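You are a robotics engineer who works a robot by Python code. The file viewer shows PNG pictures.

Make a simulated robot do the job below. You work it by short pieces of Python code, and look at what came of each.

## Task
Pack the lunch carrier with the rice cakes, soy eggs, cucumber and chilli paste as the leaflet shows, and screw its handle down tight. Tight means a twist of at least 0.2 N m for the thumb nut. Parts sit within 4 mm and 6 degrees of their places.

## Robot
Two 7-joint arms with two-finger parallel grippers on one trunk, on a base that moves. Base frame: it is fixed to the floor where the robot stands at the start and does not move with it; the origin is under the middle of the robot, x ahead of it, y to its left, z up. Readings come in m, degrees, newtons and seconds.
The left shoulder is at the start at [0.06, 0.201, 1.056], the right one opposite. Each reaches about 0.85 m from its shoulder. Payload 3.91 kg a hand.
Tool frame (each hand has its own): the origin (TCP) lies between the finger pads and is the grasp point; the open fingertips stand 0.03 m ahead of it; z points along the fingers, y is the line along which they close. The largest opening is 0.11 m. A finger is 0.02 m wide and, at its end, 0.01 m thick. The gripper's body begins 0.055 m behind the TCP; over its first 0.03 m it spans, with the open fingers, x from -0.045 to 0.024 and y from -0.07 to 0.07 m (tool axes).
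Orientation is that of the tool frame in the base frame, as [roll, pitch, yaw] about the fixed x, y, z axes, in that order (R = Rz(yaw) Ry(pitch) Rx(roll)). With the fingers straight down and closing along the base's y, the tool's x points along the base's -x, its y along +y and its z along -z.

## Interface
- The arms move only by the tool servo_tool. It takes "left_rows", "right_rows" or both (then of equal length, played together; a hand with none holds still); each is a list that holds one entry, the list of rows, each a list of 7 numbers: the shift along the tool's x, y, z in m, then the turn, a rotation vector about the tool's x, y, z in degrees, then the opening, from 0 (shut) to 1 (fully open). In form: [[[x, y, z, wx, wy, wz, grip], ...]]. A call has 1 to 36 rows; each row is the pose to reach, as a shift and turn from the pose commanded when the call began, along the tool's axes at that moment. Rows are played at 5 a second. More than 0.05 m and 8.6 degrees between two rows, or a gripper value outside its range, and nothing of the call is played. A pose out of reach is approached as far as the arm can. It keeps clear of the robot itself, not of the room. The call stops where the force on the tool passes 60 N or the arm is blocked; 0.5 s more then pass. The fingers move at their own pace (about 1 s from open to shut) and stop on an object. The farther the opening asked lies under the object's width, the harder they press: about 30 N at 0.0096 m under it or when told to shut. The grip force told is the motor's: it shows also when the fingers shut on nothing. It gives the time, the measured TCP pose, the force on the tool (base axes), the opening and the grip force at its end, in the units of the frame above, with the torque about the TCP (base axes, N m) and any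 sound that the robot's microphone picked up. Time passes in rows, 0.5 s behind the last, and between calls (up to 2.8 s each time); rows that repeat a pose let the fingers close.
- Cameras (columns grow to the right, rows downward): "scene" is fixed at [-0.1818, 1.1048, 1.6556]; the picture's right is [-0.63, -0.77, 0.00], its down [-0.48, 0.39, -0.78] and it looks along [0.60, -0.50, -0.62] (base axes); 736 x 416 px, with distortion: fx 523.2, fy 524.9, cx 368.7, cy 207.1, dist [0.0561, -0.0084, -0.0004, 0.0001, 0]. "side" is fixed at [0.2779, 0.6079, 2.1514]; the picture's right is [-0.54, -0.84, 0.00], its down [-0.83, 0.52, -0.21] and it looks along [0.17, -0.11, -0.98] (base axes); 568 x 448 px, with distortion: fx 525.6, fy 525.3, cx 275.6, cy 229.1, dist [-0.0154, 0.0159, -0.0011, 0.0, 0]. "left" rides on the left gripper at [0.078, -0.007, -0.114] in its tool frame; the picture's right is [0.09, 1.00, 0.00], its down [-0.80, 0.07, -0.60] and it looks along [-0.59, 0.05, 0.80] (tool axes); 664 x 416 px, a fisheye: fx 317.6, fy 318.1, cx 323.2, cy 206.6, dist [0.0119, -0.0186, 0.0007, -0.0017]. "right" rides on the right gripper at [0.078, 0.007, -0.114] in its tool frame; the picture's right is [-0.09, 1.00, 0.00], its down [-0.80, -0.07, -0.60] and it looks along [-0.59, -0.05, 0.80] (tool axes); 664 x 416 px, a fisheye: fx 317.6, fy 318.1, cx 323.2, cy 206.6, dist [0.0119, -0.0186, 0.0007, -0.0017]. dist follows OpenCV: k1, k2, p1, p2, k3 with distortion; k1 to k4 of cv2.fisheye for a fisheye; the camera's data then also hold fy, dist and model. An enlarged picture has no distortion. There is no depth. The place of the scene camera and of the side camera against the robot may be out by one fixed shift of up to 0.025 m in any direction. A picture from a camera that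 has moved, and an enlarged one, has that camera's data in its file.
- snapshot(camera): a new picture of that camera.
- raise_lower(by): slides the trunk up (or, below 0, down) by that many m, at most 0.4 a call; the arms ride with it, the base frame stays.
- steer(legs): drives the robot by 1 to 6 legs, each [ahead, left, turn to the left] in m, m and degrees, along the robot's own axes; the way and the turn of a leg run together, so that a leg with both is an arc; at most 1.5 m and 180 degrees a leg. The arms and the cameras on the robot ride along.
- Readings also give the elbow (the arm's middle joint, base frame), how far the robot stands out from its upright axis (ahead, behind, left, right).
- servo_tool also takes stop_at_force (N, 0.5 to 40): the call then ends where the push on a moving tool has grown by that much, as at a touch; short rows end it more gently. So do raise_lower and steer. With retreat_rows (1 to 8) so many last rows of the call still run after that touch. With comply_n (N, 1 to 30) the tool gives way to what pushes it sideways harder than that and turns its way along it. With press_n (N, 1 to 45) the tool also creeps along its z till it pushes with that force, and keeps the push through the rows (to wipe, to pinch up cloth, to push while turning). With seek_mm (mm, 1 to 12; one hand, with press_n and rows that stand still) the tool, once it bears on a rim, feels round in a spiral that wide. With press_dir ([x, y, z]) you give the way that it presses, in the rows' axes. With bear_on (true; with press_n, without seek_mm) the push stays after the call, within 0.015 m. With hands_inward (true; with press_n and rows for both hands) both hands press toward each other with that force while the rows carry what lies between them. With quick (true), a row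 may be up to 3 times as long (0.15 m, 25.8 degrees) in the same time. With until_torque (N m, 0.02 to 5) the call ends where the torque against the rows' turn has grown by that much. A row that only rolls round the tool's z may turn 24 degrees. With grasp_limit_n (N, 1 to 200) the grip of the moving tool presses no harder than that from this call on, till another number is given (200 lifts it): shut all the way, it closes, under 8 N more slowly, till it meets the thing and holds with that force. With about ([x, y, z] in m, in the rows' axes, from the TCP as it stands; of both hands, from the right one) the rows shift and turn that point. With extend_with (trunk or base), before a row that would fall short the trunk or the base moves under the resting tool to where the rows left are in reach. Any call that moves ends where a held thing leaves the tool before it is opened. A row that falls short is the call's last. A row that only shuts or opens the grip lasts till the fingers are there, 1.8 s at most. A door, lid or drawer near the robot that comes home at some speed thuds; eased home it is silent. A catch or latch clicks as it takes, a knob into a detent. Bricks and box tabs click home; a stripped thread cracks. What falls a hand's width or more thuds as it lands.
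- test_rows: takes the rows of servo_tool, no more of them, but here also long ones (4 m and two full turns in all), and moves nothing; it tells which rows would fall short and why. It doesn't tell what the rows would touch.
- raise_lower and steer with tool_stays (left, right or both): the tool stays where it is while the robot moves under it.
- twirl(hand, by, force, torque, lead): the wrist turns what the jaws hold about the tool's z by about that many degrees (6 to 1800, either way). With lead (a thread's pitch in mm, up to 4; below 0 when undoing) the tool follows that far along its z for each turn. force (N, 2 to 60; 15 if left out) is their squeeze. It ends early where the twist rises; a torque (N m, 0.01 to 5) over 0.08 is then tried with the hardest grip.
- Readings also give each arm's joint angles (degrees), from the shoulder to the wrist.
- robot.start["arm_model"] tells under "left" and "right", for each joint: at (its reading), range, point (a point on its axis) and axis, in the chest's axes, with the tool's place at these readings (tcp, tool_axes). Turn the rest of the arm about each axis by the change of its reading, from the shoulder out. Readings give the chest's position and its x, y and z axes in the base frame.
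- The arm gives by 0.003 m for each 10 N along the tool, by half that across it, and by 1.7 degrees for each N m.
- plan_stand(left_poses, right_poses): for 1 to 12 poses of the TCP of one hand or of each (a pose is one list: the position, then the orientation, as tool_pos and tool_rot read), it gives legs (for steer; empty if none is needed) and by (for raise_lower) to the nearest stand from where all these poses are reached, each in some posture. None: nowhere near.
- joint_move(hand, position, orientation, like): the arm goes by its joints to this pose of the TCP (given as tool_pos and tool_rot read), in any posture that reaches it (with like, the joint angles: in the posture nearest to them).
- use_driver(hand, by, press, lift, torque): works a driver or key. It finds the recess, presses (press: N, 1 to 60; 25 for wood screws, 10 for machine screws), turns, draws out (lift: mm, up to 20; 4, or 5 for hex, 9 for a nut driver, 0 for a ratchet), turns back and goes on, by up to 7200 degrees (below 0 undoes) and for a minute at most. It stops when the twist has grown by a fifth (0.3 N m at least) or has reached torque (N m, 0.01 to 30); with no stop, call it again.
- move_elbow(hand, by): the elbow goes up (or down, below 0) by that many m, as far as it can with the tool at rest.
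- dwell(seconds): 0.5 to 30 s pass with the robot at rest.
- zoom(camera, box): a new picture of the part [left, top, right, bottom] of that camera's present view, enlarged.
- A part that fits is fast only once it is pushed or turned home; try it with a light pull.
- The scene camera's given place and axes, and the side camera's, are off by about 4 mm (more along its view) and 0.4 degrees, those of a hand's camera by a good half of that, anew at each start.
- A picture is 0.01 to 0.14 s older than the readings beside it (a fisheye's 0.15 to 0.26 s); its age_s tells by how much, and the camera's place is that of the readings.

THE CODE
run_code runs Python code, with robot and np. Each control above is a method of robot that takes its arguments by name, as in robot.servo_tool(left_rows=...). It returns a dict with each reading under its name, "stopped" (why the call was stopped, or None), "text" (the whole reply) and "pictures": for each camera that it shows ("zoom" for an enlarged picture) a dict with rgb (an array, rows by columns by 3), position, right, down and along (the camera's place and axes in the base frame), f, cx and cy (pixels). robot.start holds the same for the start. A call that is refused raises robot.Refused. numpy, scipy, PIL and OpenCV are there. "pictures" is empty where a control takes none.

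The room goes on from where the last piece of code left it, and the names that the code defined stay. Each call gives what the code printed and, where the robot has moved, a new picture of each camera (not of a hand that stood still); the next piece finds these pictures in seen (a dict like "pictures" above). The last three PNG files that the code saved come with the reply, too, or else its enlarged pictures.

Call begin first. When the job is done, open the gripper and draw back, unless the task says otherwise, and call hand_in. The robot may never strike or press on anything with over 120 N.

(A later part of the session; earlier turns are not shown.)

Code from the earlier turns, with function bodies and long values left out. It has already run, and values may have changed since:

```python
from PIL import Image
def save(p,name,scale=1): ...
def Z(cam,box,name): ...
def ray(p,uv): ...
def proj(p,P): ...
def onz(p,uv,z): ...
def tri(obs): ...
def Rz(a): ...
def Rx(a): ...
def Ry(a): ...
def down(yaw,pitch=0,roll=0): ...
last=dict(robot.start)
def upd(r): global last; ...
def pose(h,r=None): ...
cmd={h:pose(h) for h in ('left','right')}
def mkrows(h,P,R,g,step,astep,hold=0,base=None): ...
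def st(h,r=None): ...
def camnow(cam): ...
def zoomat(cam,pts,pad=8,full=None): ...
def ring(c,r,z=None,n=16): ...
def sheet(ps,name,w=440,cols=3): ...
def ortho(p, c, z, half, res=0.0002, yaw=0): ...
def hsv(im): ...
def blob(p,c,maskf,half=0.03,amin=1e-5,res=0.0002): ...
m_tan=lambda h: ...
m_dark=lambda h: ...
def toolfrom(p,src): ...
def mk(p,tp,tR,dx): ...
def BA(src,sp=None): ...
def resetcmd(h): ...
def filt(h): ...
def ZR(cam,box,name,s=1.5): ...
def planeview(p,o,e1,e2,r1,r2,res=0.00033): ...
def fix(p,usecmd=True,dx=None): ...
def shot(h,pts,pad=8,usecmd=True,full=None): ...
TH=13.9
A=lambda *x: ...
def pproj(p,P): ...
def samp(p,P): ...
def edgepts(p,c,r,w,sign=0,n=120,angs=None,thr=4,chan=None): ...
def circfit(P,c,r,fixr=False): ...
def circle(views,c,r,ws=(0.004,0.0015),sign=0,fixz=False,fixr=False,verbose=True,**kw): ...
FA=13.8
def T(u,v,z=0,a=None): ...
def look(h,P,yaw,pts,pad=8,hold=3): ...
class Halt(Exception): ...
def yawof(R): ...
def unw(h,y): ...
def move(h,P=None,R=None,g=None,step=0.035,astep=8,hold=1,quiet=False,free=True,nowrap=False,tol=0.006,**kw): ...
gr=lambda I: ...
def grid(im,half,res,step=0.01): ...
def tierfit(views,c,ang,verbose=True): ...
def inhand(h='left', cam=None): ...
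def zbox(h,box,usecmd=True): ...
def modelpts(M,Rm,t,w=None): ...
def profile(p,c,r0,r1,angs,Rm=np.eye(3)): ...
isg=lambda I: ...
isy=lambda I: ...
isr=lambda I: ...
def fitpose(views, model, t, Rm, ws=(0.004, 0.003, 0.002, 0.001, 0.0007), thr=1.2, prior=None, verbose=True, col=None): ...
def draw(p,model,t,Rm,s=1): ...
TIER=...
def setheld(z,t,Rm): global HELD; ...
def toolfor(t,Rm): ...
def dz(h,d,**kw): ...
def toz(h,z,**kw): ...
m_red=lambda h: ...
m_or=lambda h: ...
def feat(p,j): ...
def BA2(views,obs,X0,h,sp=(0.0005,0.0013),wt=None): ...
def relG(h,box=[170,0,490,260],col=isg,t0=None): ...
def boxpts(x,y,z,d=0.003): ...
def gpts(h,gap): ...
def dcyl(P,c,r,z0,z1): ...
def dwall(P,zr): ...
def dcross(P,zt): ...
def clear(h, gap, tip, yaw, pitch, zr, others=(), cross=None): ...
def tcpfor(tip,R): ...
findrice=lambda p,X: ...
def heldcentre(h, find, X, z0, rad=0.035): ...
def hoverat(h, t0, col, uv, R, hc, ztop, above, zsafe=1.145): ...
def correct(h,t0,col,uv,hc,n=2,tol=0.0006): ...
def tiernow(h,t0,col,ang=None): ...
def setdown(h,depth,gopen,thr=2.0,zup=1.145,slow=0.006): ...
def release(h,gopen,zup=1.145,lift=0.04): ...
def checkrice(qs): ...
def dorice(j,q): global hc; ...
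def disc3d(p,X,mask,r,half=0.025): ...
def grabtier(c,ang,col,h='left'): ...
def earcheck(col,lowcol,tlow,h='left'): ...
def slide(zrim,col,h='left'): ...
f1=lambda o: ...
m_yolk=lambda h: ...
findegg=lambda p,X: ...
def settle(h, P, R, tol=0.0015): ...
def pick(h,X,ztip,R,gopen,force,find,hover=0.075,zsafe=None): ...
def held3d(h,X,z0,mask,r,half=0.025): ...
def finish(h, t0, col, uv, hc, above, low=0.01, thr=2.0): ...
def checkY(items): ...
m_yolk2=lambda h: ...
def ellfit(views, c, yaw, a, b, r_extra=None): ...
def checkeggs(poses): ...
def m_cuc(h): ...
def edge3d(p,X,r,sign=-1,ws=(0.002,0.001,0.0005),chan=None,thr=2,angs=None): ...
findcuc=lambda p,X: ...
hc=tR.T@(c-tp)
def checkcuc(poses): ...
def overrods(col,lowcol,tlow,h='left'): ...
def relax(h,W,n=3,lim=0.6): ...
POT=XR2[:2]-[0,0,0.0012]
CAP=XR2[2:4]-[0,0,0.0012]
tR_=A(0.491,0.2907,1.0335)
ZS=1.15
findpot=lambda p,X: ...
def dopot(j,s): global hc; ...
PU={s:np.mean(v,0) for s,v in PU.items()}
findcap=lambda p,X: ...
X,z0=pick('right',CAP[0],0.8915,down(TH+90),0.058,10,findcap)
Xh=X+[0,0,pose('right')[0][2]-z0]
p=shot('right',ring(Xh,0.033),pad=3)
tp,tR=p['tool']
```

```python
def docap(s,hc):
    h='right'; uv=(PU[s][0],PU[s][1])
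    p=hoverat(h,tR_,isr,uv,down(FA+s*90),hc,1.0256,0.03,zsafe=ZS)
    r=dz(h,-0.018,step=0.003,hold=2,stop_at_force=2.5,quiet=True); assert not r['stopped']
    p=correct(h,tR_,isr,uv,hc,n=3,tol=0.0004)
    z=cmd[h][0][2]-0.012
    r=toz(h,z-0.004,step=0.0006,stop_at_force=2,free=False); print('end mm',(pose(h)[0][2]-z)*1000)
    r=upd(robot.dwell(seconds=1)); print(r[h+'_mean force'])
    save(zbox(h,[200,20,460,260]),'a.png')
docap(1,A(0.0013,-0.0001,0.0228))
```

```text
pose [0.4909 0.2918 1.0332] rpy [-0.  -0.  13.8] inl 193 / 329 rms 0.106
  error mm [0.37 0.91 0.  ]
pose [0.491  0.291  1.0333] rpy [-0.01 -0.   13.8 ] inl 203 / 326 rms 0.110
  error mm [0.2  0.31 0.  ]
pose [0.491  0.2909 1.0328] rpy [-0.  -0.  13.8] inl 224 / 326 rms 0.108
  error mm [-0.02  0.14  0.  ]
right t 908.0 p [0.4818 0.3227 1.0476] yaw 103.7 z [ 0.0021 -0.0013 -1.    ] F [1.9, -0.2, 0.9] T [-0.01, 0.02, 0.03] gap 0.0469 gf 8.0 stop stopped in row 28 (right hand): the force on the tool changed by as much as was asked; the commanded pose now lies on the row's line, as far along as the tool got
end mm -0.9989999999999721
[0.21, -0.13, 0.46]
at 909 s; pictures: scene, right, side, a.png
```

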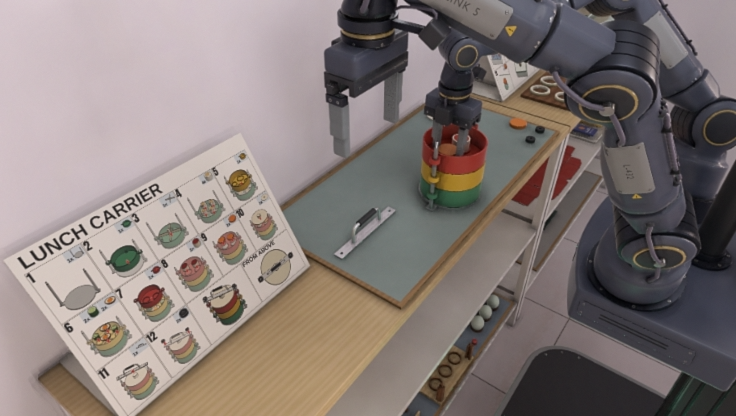

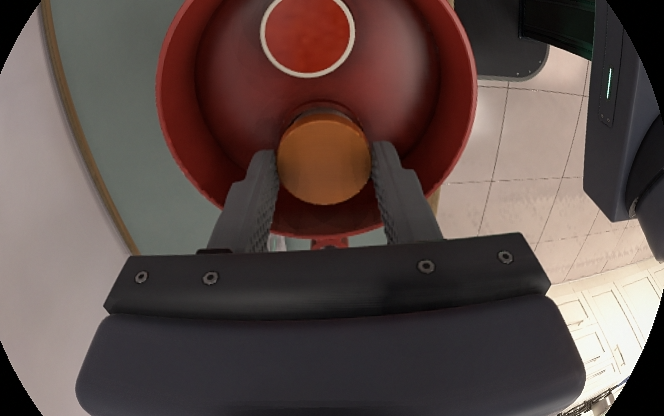

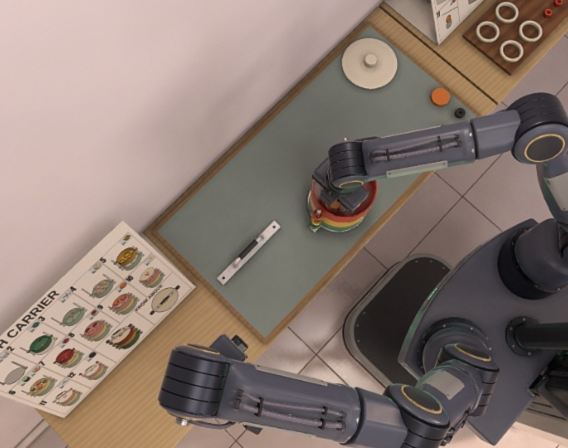

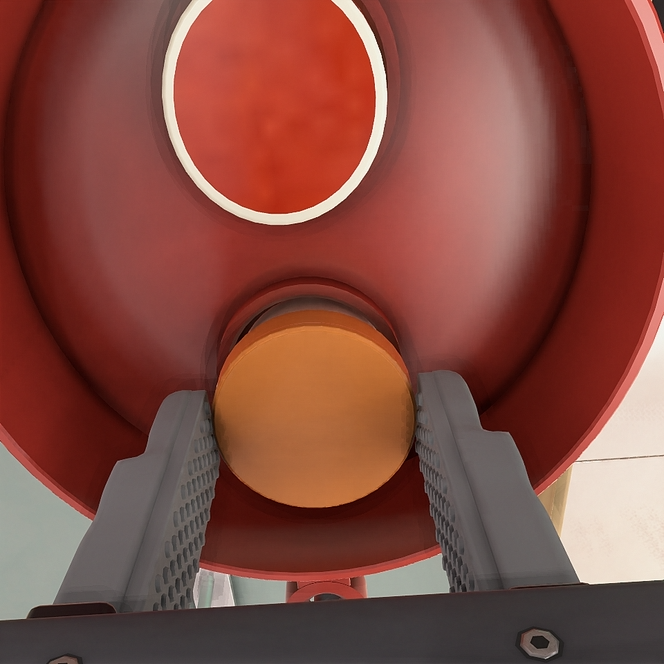

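```python
r=dz('right',-0.004,step=0.0005,stop_at_force=5,free=False); print(r['text'][:200], [k for k in r if 'sound' in k or 'heard' in k])
release('right',0.056,zup=ZS)
move('right',[0.58,0.0,ZS],TH,quiet=True)
X,z0=pick('right',CAP[1],0.8915,down(TH-90),0.058,10,findcap)
Xh=X+[0,0,pose('right')[0][2]-z0]; p=shot('right',ring(Xh,0.033),pad=3); tp,tR=p['tool']; print(tR.T@(Xh-tp))
Image.fromarray(grid(ortho(p,tp,Xh[2],0.033,0.0001,yawof(tR))[0],0.033,0.0001,0.005)).save('a.png')
```

```text
right t 911.0 p [0.4825 0.3235 1.0485] yaw 103.7 z [ 0.0021 -0.0013 -1.    ] F [-0.4, 0.2, 0.5] T [-0.01, 0.0, 0.0] gap 0.0469 gf 8.5 stop stopped in row 7 (right hand): the force on the tool changed by as much as was asked; the commanded pose now lies on the row's line, as far along as the tool got
time_s: 911.0
left_tool_pos: [0.3021, 0.7026, 1.3171]
left_tool_rot: [179.8, 0.0, -166.3]
left_force: [-0.6, 0.0, -0.4]
left_torque: [0.05, 0.02, 0.01]
left_finger_gap: 0.0986
left_grasp_force: 0.1
le []
right t 912.5 p [0.4836 0.324  1.0476] yaw 103.7 z [ 0.0008 -0.0034 -1.    ] F [0.0, 0.3, -0.5] T [0.03, -0.02, 0.02] gap 0.0564 gf 0.1 stop None
found [ 0.5824 -0.0883  0.899 ] shift mm [-0.3 -0.2  0. ]
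  arm error mm [-0.7  0.3 -0.7]
right t 935.4 p [ 0.5836 -0.0876  0.9211] yaw -75.9 z [ 0.0042 -0.0025 -1.    ] F [0.1, 0.4, -0.9] T [0.01, 0.0, 0.01] gap 0.0473 gf 8.5 stop None
right t 937.6 p [ 0.5829 -0.088   0.9522] yaw -75.9 z [ 0.0047 -0.0042 -1.    ] F [0.2, -0.9, -1.1] T [0.03, -0.02, -0.02] gap 0.0473 gf 8.3 stop None
[ 0.0002 -0.0003  0.0217]
at 938 s; pictures: scene, right, side, a.png
```

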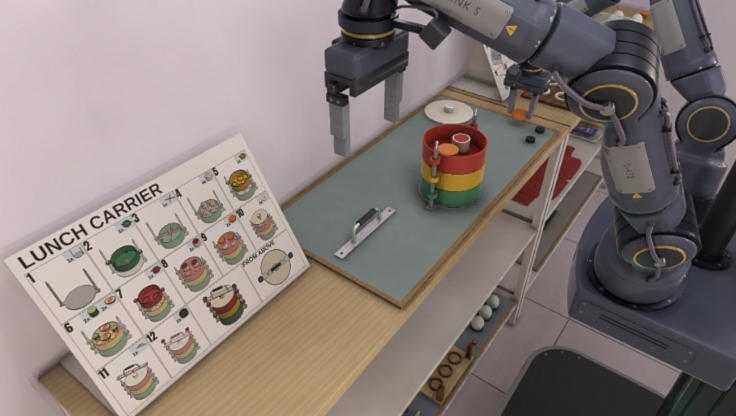

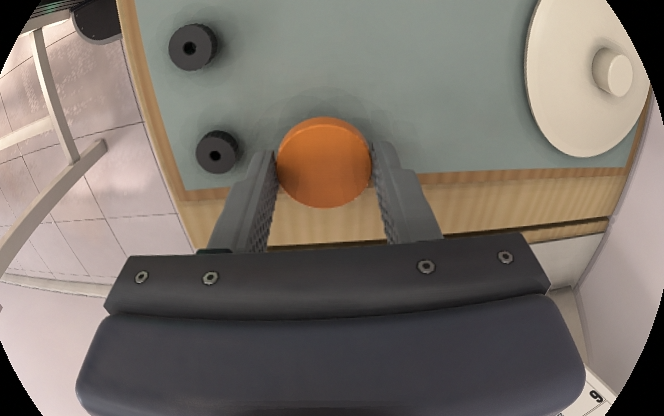

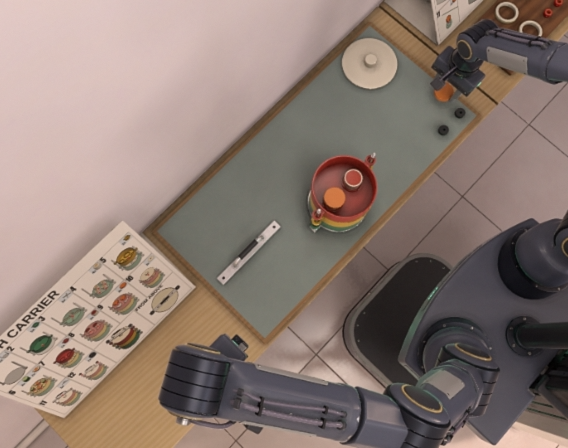

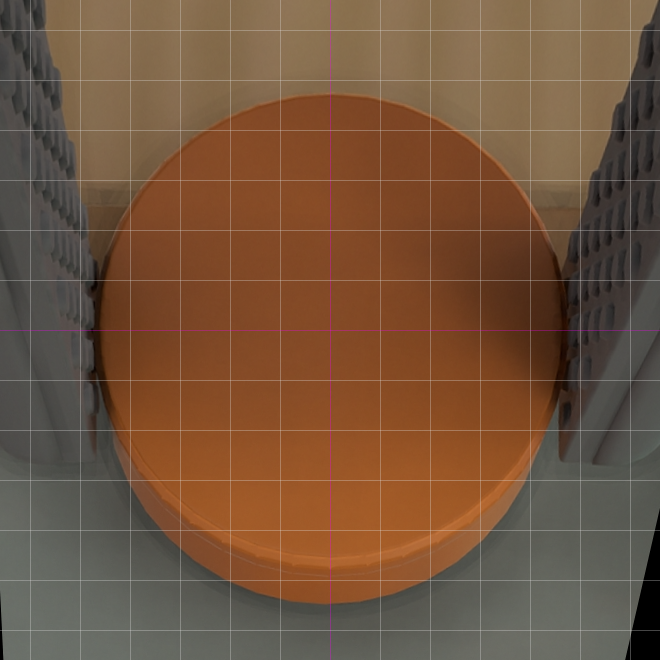

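```python
docap(-1,A(0.0,-0.0001,0.0213))
assert pose('right')[0][2]<1.049
r=dz('right',-0.004,step=0.0005,stop_at_force=5,free=False)
release('right',0.056,zup=ZS)
CV=[]
for yaw,P in [(TH-90,tR_+T(0,0.0,0.14)),(TH,tR_+T(-0.03,0,0.14))]:
    move('right',P,yaw,g=0.9,quiet=True)
    p=look('right',P,yaw,ring(tR_,0.075),pad=2); t,_=fitpose([p],TIER[:2],tR_,Rz(FA),col=isr,prior=(A(0.01,0.01,0.001),A(0.02,0.02,0.02))); CV.append(p)
for s in (1,-1): circle(CV,tR_+T(PU[s][0],PU[s][1],-0.0085,FA),0.0233,ws=(0.0015,0.0008),sign=-1)
sheet(CV,'a.png',w=664,cols=2)
```

```text
pose [0.4909 0.2906 1.0341] rpy [ 0.01  0.   13.8 ] inl 205 / 314 rms 0.111
  error mm [-2.27  0.06  0.  ]
pose [0.4904 0.2906 1.034 ] rpy [ 0.01  0.   13.8 ] inl 219 / 320 rms 0.104
  error mm [0.57 0.68 0.  ]
pose [0.4909 0.2911 1.0338] rpy [ 0.01  0.   13.8 ] inl 207 / 318 rms 0.098
  error mm [-0.24 -0.57  0.  ]
pose [0.4904 0.2912 1.0338] rpy [ 0.01 -0.   13.8 ] inl 227 / 324 rms 0.096
  error mm [-0.25  0.26  0.  ]
right t 960.2 p [0.4983 0.2612 1.0445] yaw -76.4 z [ 0.0021 -0.0013 -1.    ] F [0.0, -0.1, 0.9] T [-0.01, -0.02, 0.0] gap 0.0473 gf 9.3 stop stopped in row 24 (right hand): the force on the tool changed by as much as was asked; the commanded pose now lies on the row's line, as far along as the tool got
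end mm -2.1580000000001043
[0.41, -0.4, 0.62]
right t 962.9 p [0.4983 0.2607 1.046 ] yaw -76.4 z [ 0.0021 -0.0013 -1.    ] F [-0.4, 0.2, 0.3] T [0.02, -0.03, 0.0] gap 0.0473 gf 8.2 stop stopped in row 6 (right hand): the force on the tool changed by as much as was asked; the commanded pose now lies on the row's line, as far along as the tool got
right t 964.6 p [0.4973 0.2618 1.0458] yaw -76.4 z [ 0.0025 -0.003  -1.    ] F [-0.9, -0.2, 0.3] T [-0.06, 0.0, -0.02] gap 0.0563 gf 0.1 stop None
pose [0.4913 0.2915 1.0339] rpy [ 0.  -0.  13.8] inl 304 / 387 rms 0.098
pose [0.4911 0.2907 1.0333] rpy [ 0.   0.  13.8] inl 312 / 368 rms 0.116
circle [0.4836 0.3213 1.0235] r 0.0236 inl 210 / 240
   per view [(-0.17, 0.05, -0.21), (-0.02, 0.03, 0.14)]
circle [0.498  0.2602 1.023 ] r 0.0238 inl 221 / 240
   per view [(-0.06, 0.06, 0.06), (0.06, -0.11, -0.03)]
at 975 s; pictures: scene, right, side, a.png
```

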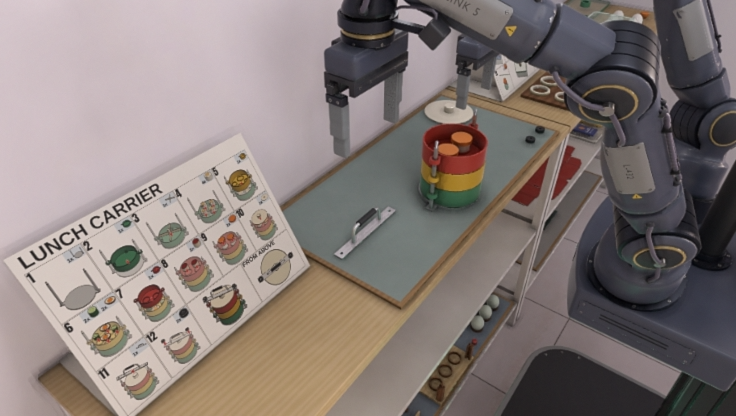

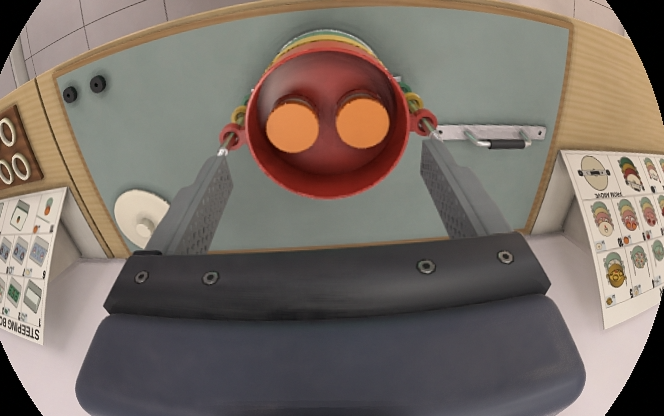

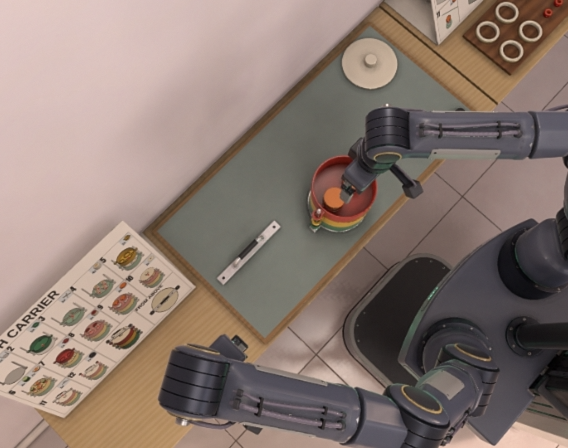

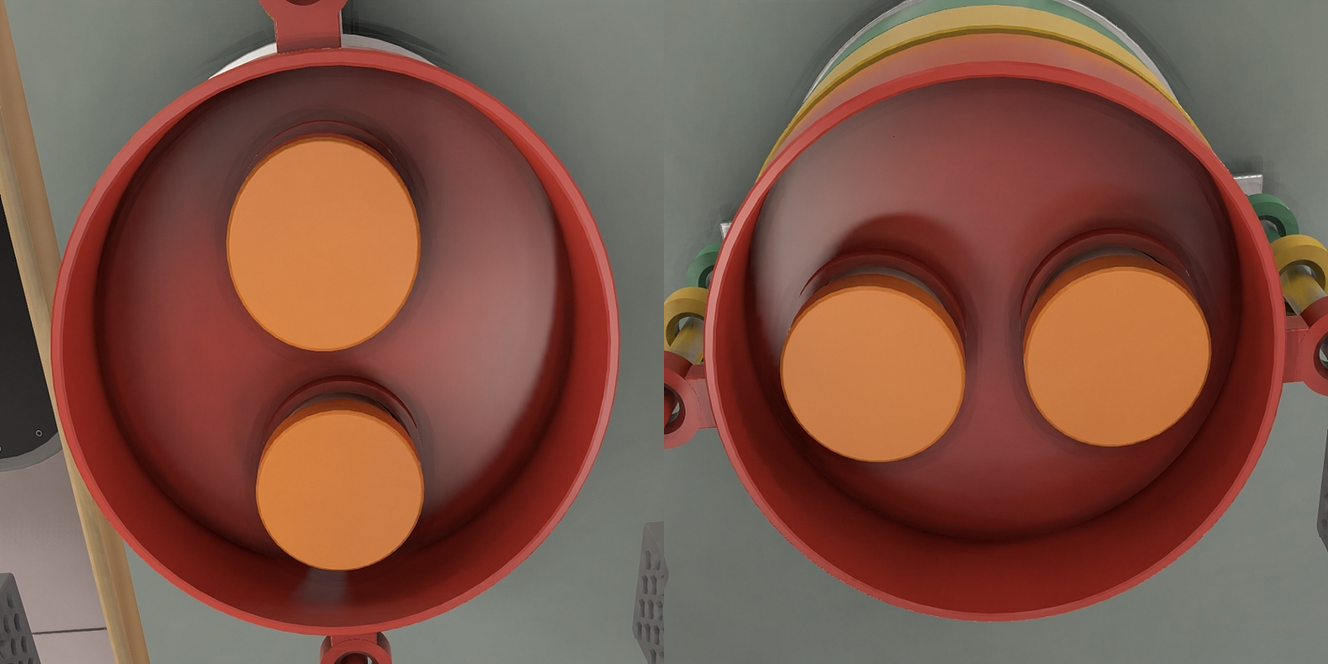

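```python
LC=A(0.76,0.012,0.90); LV=[]
move('right',[0.60,0.05,1.16],TH,quiet=True)
for R,P in [(down(TH,-12),LC+T(-0.04,0,0.18)),(down(TH+55,-5),LC+T(-0.08,0.0,0.16)),(down(TH,-25),LC+T(-0.13,0,0.08))]:
    LV.append(look('right',P,R,ring(LC,0.085),pad=2)); print(last['right_joint angles'])
sheet(LV,'a.png',w=664,cols=2)
```

```text
[-0.7, 44.4, -5.4, 54.7, -16.3, 68.2, -0.8]
[6.7, 43.1, 5.8, 59.1, -20.6, 74.8, -53.3]
[-1.6, 32.0, -13.1, 99.0, -19.1, 22.6, 3.4]
at 986 s; pictures: scene, right, side, a.png
```

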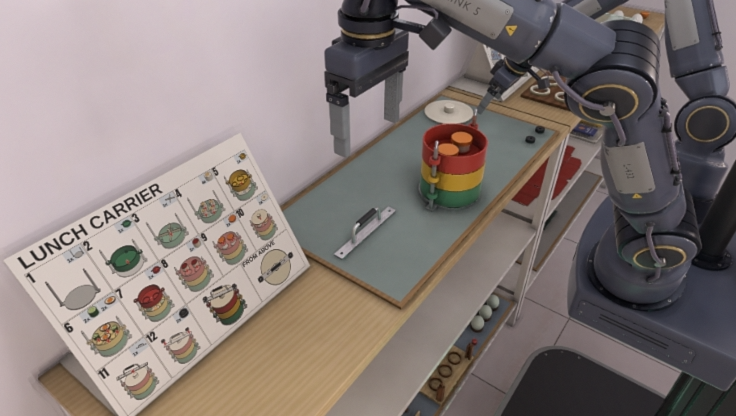

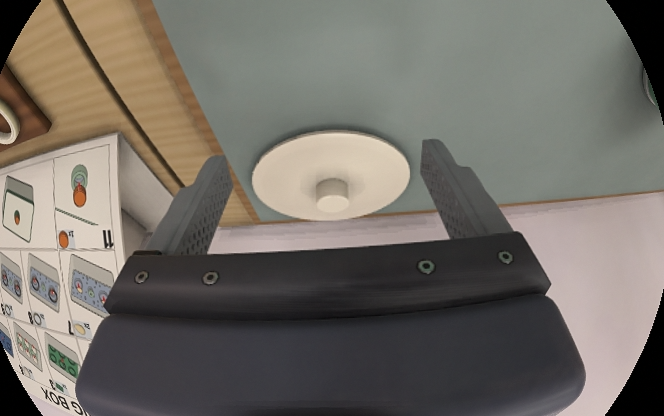

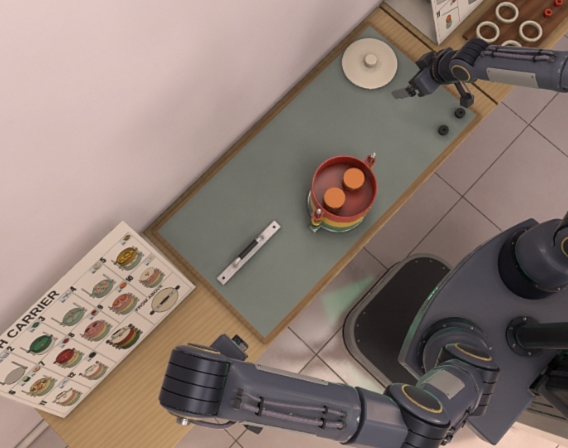

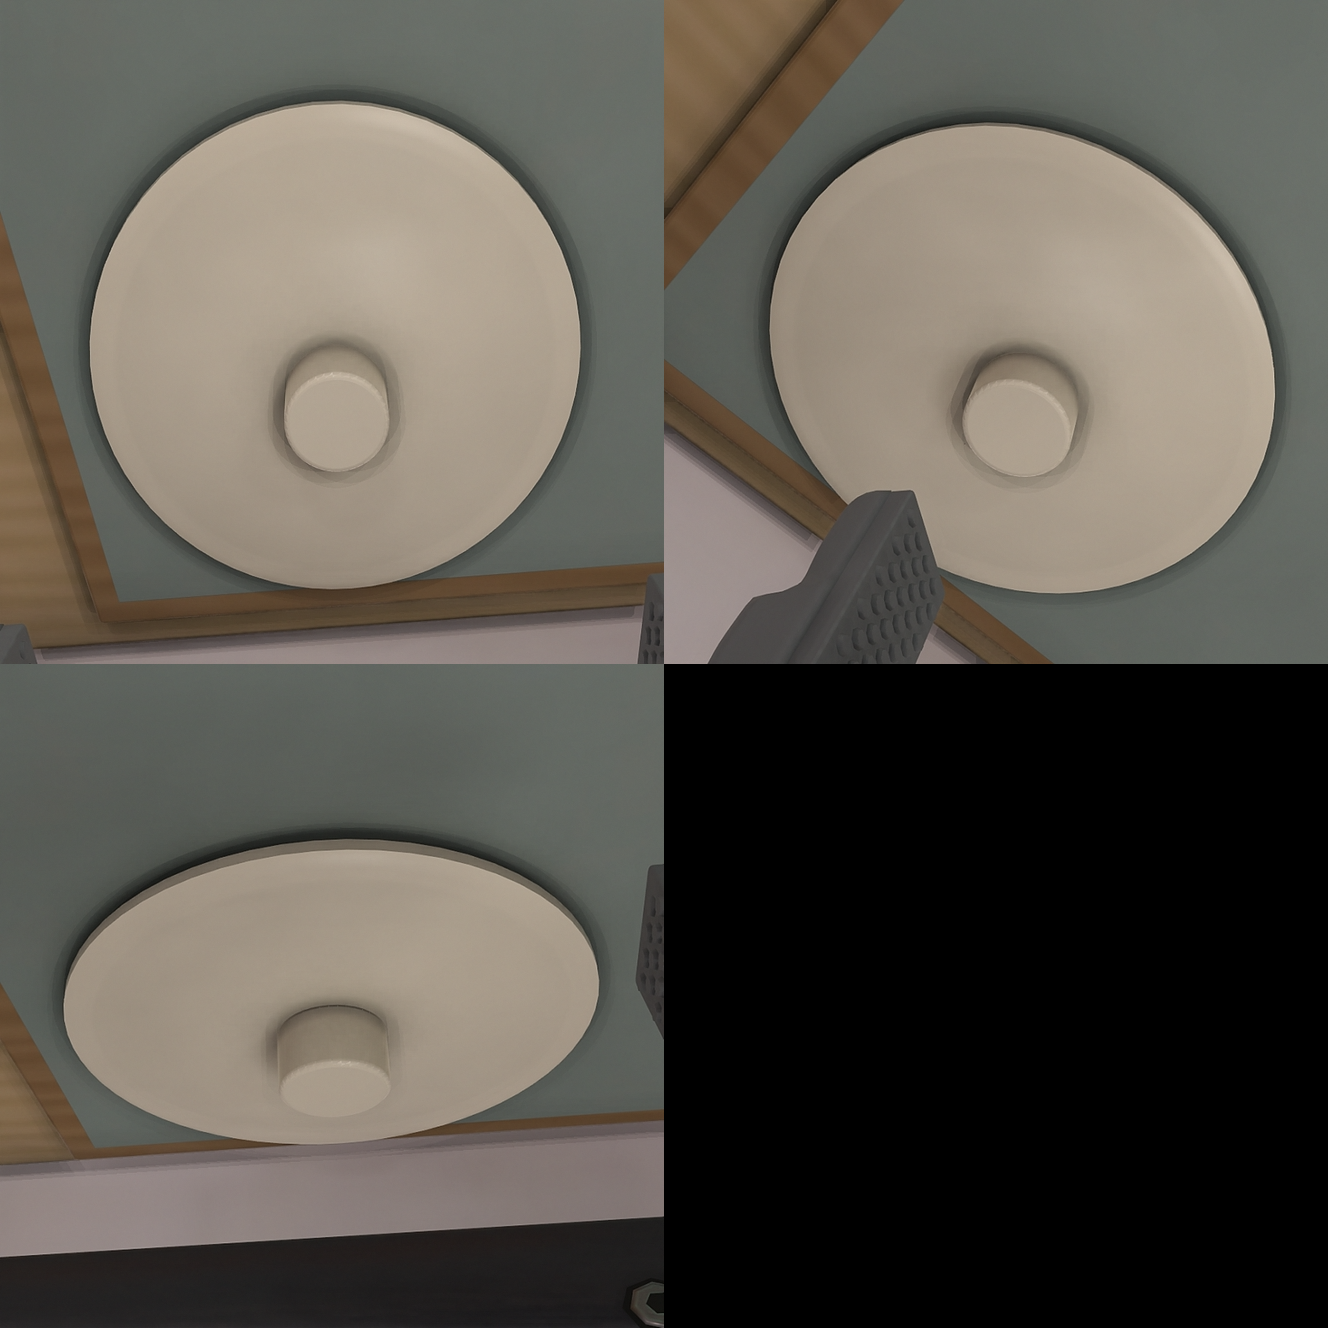

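```python
kn,e=tri([(LV[0],(336,423)),(LV[1],(1014-664,430)),(LV[2],(335,1091-664))]); print(kn,e)
lc,lr=circle(LV[:2],[kn[0],kn[1],0.898],0.072,ws=(0.004,0.0015,0.0007),sign=-1)
lc,lr=circle(LV,lc,lr,ws=(0.0015,0.0007),sign=-1,angs=np.arange(-80,110,2))
p=LV[2]; dirn=T(1,0)
def hz(p,uv,r,c):
    # height at which the ray meets the near side of a vertical cylinder
    o,d=ray(p,uv); oc=o[:2]-c[:2]; a=d[:2]@d[:2]; b=2*oc@d[:2]; cc=oc@oc-r*r; s=(-b-np.sqrt(b*b-4*a*cc))/(2*a); return (o+s*d)[2]
print('edge top/bottom',hz(p,(345,849-664),lr,lc),hz(p,(345,839-664),lr,lc))
kr=np.linalg.norm(onz(LV[0],(285,420),kn[2]-0.001)-onz(LV[0],(389,420),kn[2]-0.001))/2; print(kr,'knob base',hz(p,(332,1005-664),kr,lc),'knob top',hz(p,(333,1060-664),kr,lc))
```

```text
[0.7595 0.0113 0.9148] [0.0004 0.0004 0.0001]
circle [0.7589 0.0114 0.8957] r 0.0720 inl 220 / 232
   per view [(0.06, 0.03, -0.03), (0.03, 0.05, -0.04)]
circle [0.7593 0.0114 0.8952] r 0.0721 inl 269 / 273
   per view [(0.05, 0.05, -0.01), (-0.15, 0.18, 0.06), (0.02, -0.3, -0.05)]
edge top/bottom 0.8953126845298103 0.8924860613704617
0.014863333714034012 knob base 0.8973915890075714 knob top 0.9140929898729678
at 986 s; pictures: none, as the robot has not moved
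```

```python
LC=A(0.7592,0.0114,0.8955)
def findlid(p_,X):
    p=shot('right',ring(X,0.08),pad=3); return circle([p],X,0.072,ws=(0.004,0.0015,0.0007),sign=-1,fixz=True,fixr=True)[0]
Rl=down(TH,-10)
move('right',LC+T(-0.06,0,0.12),Rl,g=0.45,quiet=True)
X,z0=pick('right',LC,0.9015,Rl,0.048,22,findlid,hover=0.06)
LID=[((0,0,0),0.072,-1,240,None,0.004)]
def lidpose(t0,Rm=np.eye(3)):
    p=shot('right',ring(t0,0.08),pad=3); t,Rm=fitpose([p],LID,t0,Rm,thr=3,ws=(0.003,0.0015,0.0007),prior=(A(1,1,1),A(20,20,0.02))); setheld(p,t,Rm); return p,t,Rm
p,t,Rm=lidpose(X+[0,0,pose('right')[0][2]-z0]); print(HELD[0],t-(X+[0,0,pose('right')[0][2]-z0]))
Image.fromarray(draw(p,LID,t,Rm)).save('a.png')
```

```text
circle [0.7581 0.0121 0.8955] r 0.0720 inl 106 / 108
found [0.7581 0.0121 0.8955] shift mm [-1.1  0.7  0. ]
  arm error mm [-0.   1.2 -0.5]
right t 999.0 p [0.7528 0.0108 0.9311] yaw 14.1 z [ 0.168   0.044  -0.9848] F [1.1, -1.1, 2.3] T [-0.01, 0.04, -0.04] gap 0.0293 gf 20.3 stop None
right t 1001.3 p [0.7549 0.0115 0.9595] yaw 14.1 z [ 0.168   0.044  -0.9848] F [0.0, -0.3, -2.4] T [-0.02, 0.03, 0.0] gap 0.0293 gf 20.4 stop None
pose [0.76   0.0118 0.9243] rpy [-0.06 -0.32  0.  ] inl 192 / 205 rms 0.123
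[ 0.0013 -0.0001  0.0372] [ 0.0016 -0.0001  0.0004]
at 1002 s; pictures: scene, right, side, a.png
```

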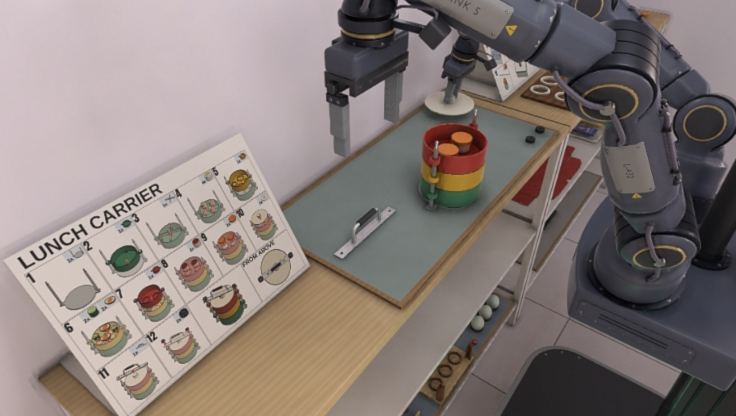

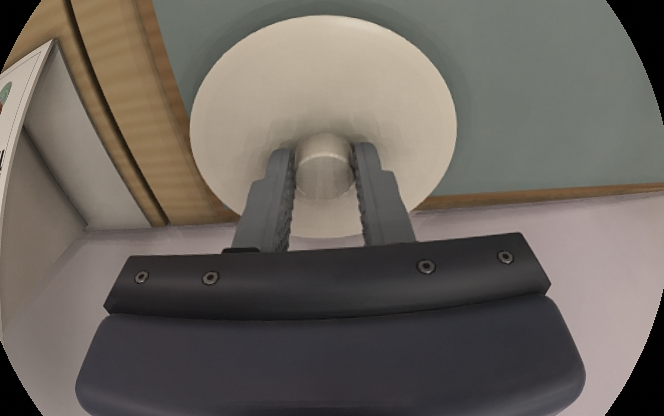

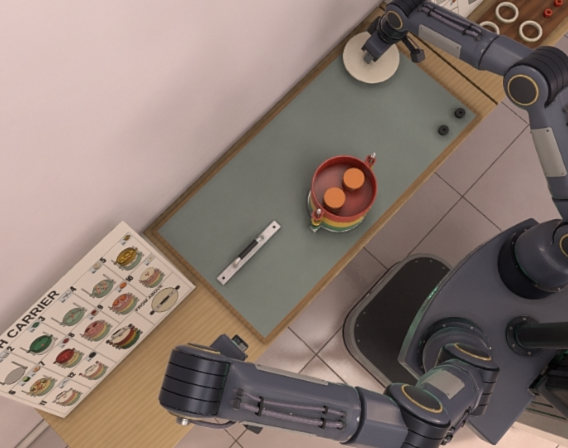

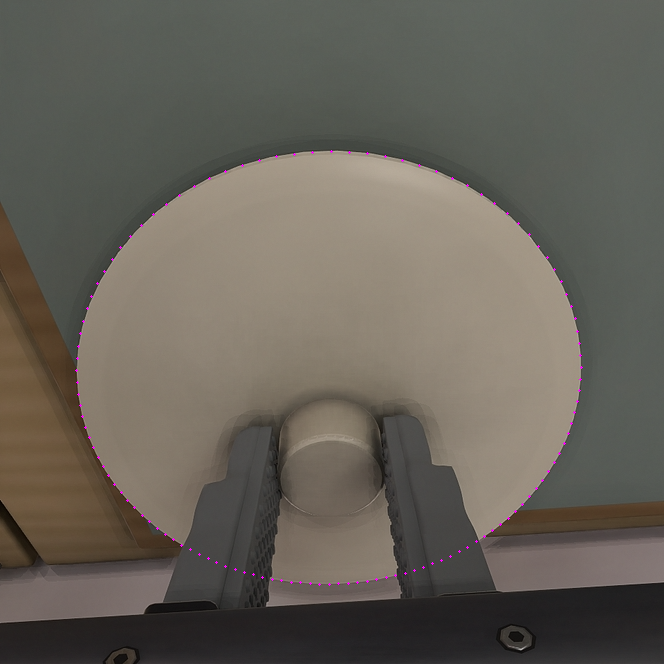

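```python
move('right',cmd['right'][0]+T(-0.06,0.0,0.08),step=0.015,quiet=True)
move('right',cmd['right'][0]+T(-0.04,0.08,0.11),step=0.015,quiet=True)
P,R=toolfor(tR_+T(0.125,0,0.09),Rz(0)); move('right',P,R,step=0.02,hold=3); upd(robot.dwell(seconds=0.6))
p=shot('right',ring(tR_,0.1),pad=2); t,_=fitpose([p],TIER[:2],tR_,Rz(FA),col=isr,prior=(A(0.01,0.01,0.001),A(0.02,0.02,0.02)))
save(p,'a.png')
```

```text
right t 1010.3 p [0.6075 0.3205 1.1618] yaw 14.1 z [ 0.1684  0.0423 -0.9848] F [-0.6, 1.4, -1.0] T [0.02, 0.04, 0.03] gap 0.0293 gf 19.4 stop None
pose [0.4898 0.2909 1.0343] rpy [-0.   0.  13.8] inl 162 / 191 rms 0.064
at 1011 s; pictures: scene, right, side, a.png
```

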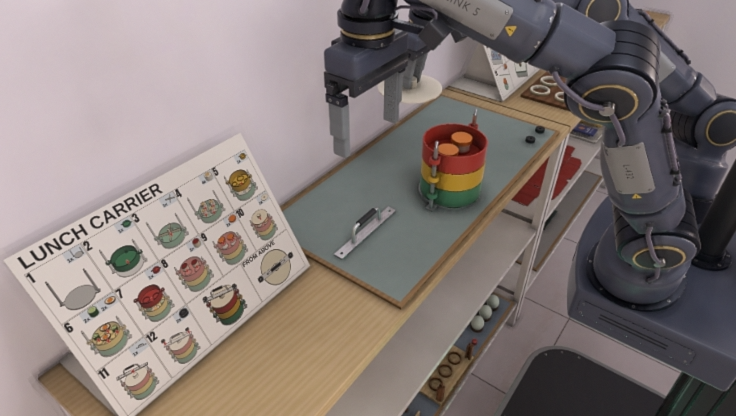

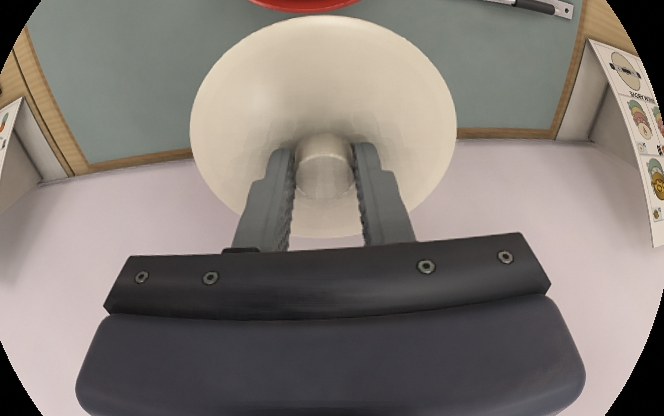

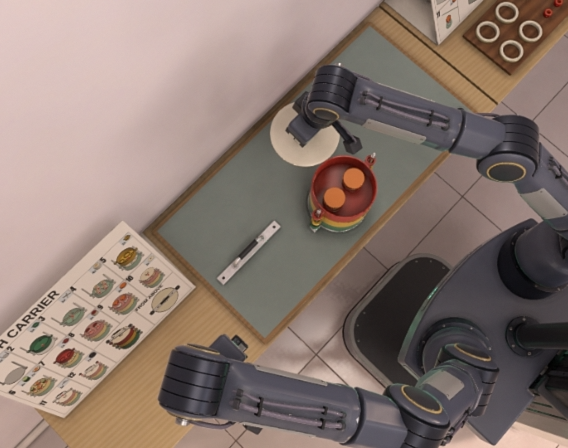

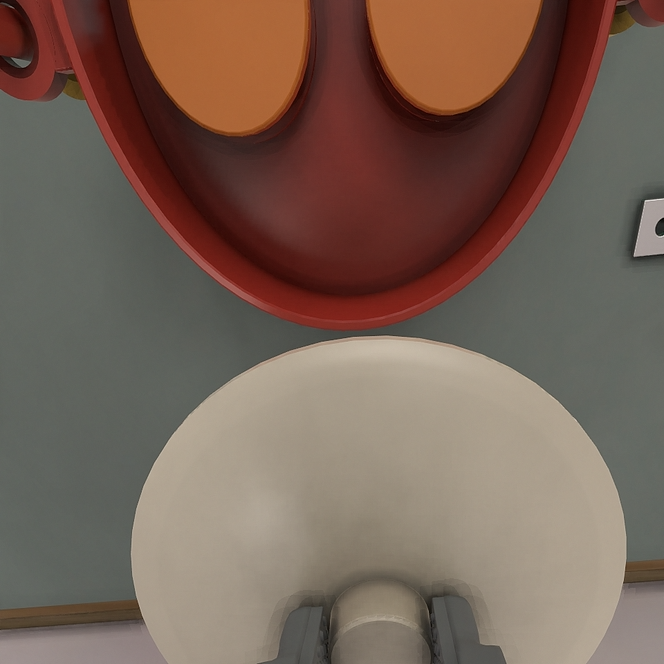

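```python
tR_=A(0.4909,0.2909,1.0335)
P,R=toolfor(tR_+T(0,0,0.09),Rz(0)); move('right',P,R,step=0.02,hold=2,quiet=True)
P,R=toolfor(tR_+T(0,0,0.045),Rz(0)); r=move('right',P,R,step=0.004,hold=3,stop_at_force=3); upd(robot.dwell(seconds=0.6))
def lidcheck():
    p=shot('right',np.r_[ring(tR_,0.1),ring(tR_,0.075,1.08)],pad=2); tp,tR=p['tool']
    t,Rm=fitpose([p],LID,tp+tR@HELD[0],tR@HELD[1],thr=3,ws=(0.002,0.0015,0.0007),prior=(A(1,1,1),A(20,20,0.02)))
    M=TIER[:2]+TIER[2:]
    tt,Rt=fitpose([p],M,tR_,Rz(FA),col=isr,ws=(0.002,0.0015,0.001,0.0007),prior=(A(0.01,0.01,0.0005),A(0.02,0.02,0.3)))
    print('tier minus lid',(Rz(-FA)@(tt-t)*1000).round(2)); Image.fromarray(draw(p,M,tt,Rt,1.5)).save('a.png'); return tt-t
d=lidcheck()
```

```text
right t 1016.1 p [0.4863 0.2899 1.1145] yaw 14.1 z [ 0.1684  0.0423 -0.9848] F [-0.2, 0.6, -0.4] T [-0.01, 0.02, 0.04] gap 0.0293 gf 20.3 stop None
pose [0.4914 0.291  1.0783] rpy [-0.03 -0.22  0.05] inl 179 / 206 rms 0.122
pose [0.4903 0.2914 1.0336] rpy [-0.01 -0.   13.67] inl 95 / 133 rms 0.139
tier minus lid [ -1.     0.61 -44.71]
at 1017 s; pictures: scene, right, side, a.png
```

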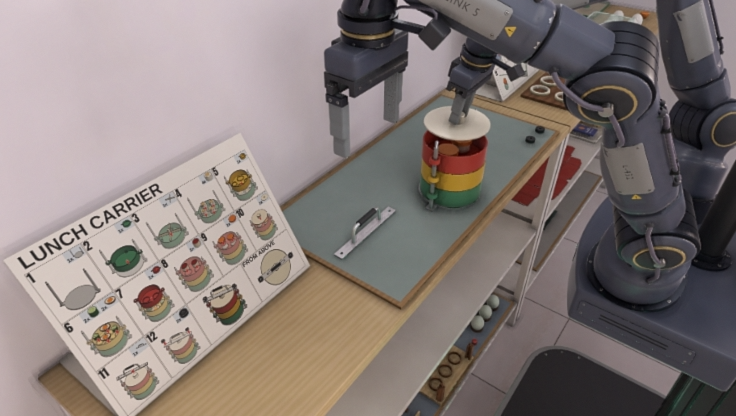

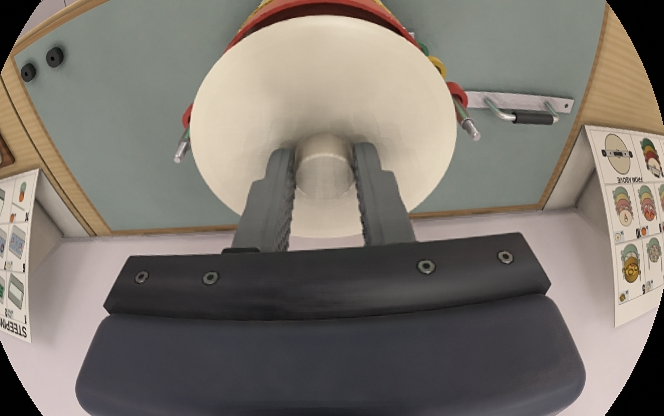

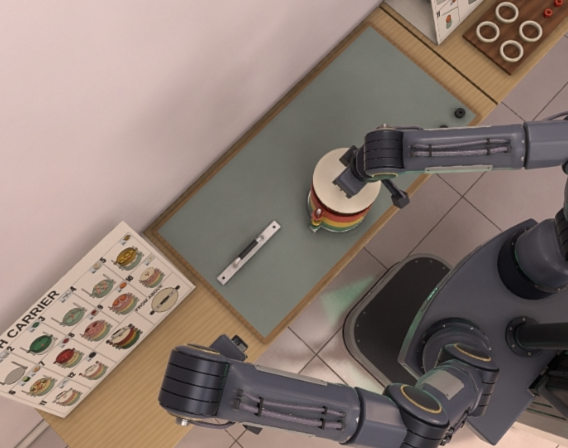

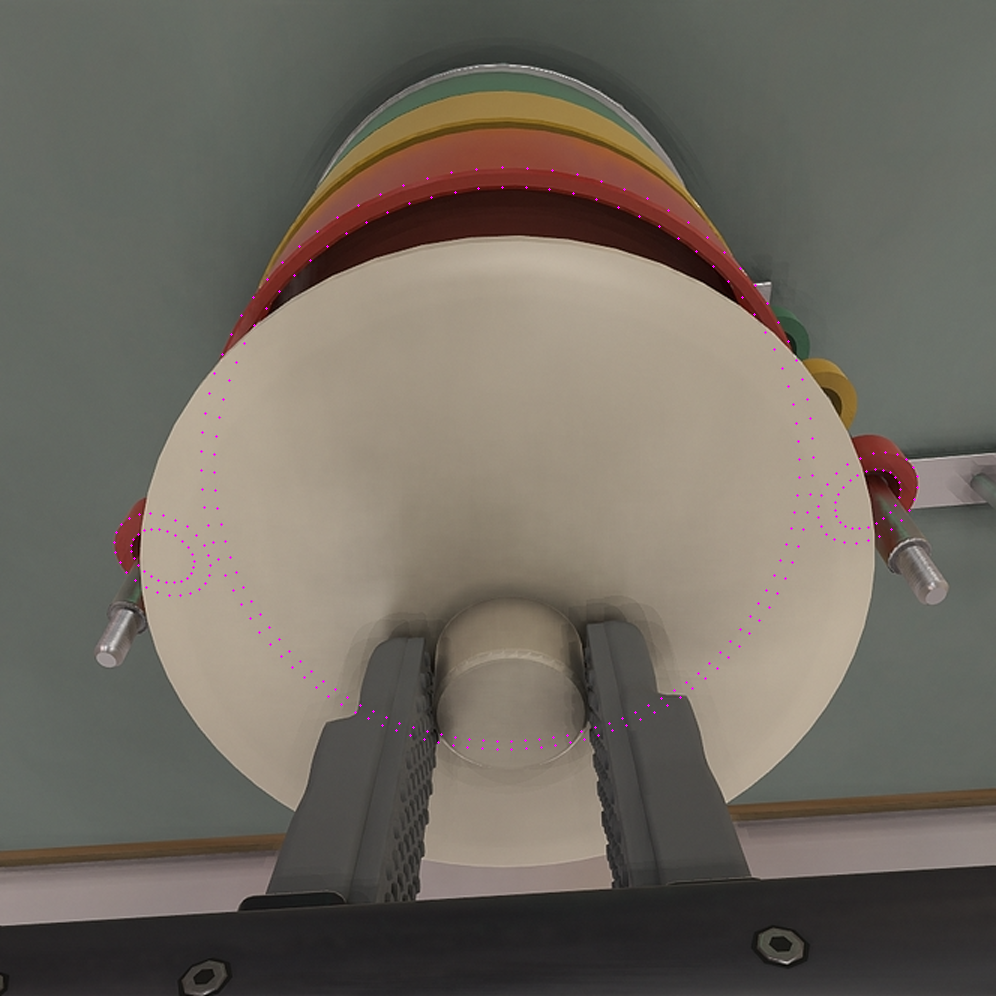

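```python
move('right',cmd['right'][0]+A(d[0],d[1],-0.031),step=0.003,hold=3,stop_at_force=3,free=False); upd(robot.dwell(seconds=0.6))
d=lidcheck()
if np.linalg.norm(d[:2])>0.0004 and np.linalg.norm(d[:2])<0.003:
    move('right',cmd['right'][0]+A(d[0],d[1],0),hold=3,free=False,quiet=True); upd(robot.dwell(seconds=0.6)); d=lidcheck()
r=dz('right',d[2]+0.003-0.004,step=0.0006,stop_at_force=2.5,free=False)
r=upd(robot.dwell(seconds=1)); print(r['right_mean force'],r['right_torque'])
p=shot('right',np.r_[ring(tR_,0.1),ring(tR_,0.075,1.08)],pad=2); tp,tR=p['tool']
t,Rm=fitpose([p],LID,tp+tR@HELD[0],tR@HELD[1],thr=3,ws=(0.002,0.0015,0.0007),prior=(A(1,1,1),A(20,20,0.02)))
sheet([p,zoomat('scene',np.r_[ring(tR_,0.1),ring(tR_,0.075,1.08)],pad=2)],'a.png',w=664,cols=2)
```

```text
right t 1019.7 p [0.4852 0.2896 1.0848] yaw 14.1 z [ 0.1684  0.0423 -0.9848] F [0.9, -0.2, -1.9] T [0.01, 0.01, -0.01] gap 0.0293 gf 19.7 stop None
pose [0.4901 0.2909 1.0478] rpy [ 0.01 -0.23  0.06] inl 179 / 206 rms 0.131
pose [0.4897 0.2908 1.0336] rpy [-0.    0.   13.71] inl 80 / 114 rms 0.110
tier minus lid [ -0.47  -0.04 -14.26]
pose [0.4906 0.2907 1.0471] rpy [ 0.01 -0.3   0.03] inl 181 / 206 rms 0.126
pose [0.4907 0.2905 1.0338] rpy [ 0.   -0.   13.67] inl 76 / 110 rms 0.106
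tier minus lid [  0.08  -0.18 -13.34]
right t 1026.7 p [0.4849 0.2912 1.0731] yaw 14.1 z [ 0.1697  0.0444 -0.9845] F [0.7, -0.7, -0.5] T [0.0, -0.02, 0.0] gap 0.0293 gf 19.7 stop stopped in row 21 (right hand): the force on the tool changed by as much as was asked; the commanded pose now lies on the row's line, as far along as the tool got
[-0.01, 0.23, -0.77] [0.0, -0.01, -0.03]
pose [0.4903 0.2923 1.0364] rpy [-0.03 -0.37  0.08] inl 181 / 207 rms 0.132
at 1028 s; pictures: scene, right, side, a.png
```

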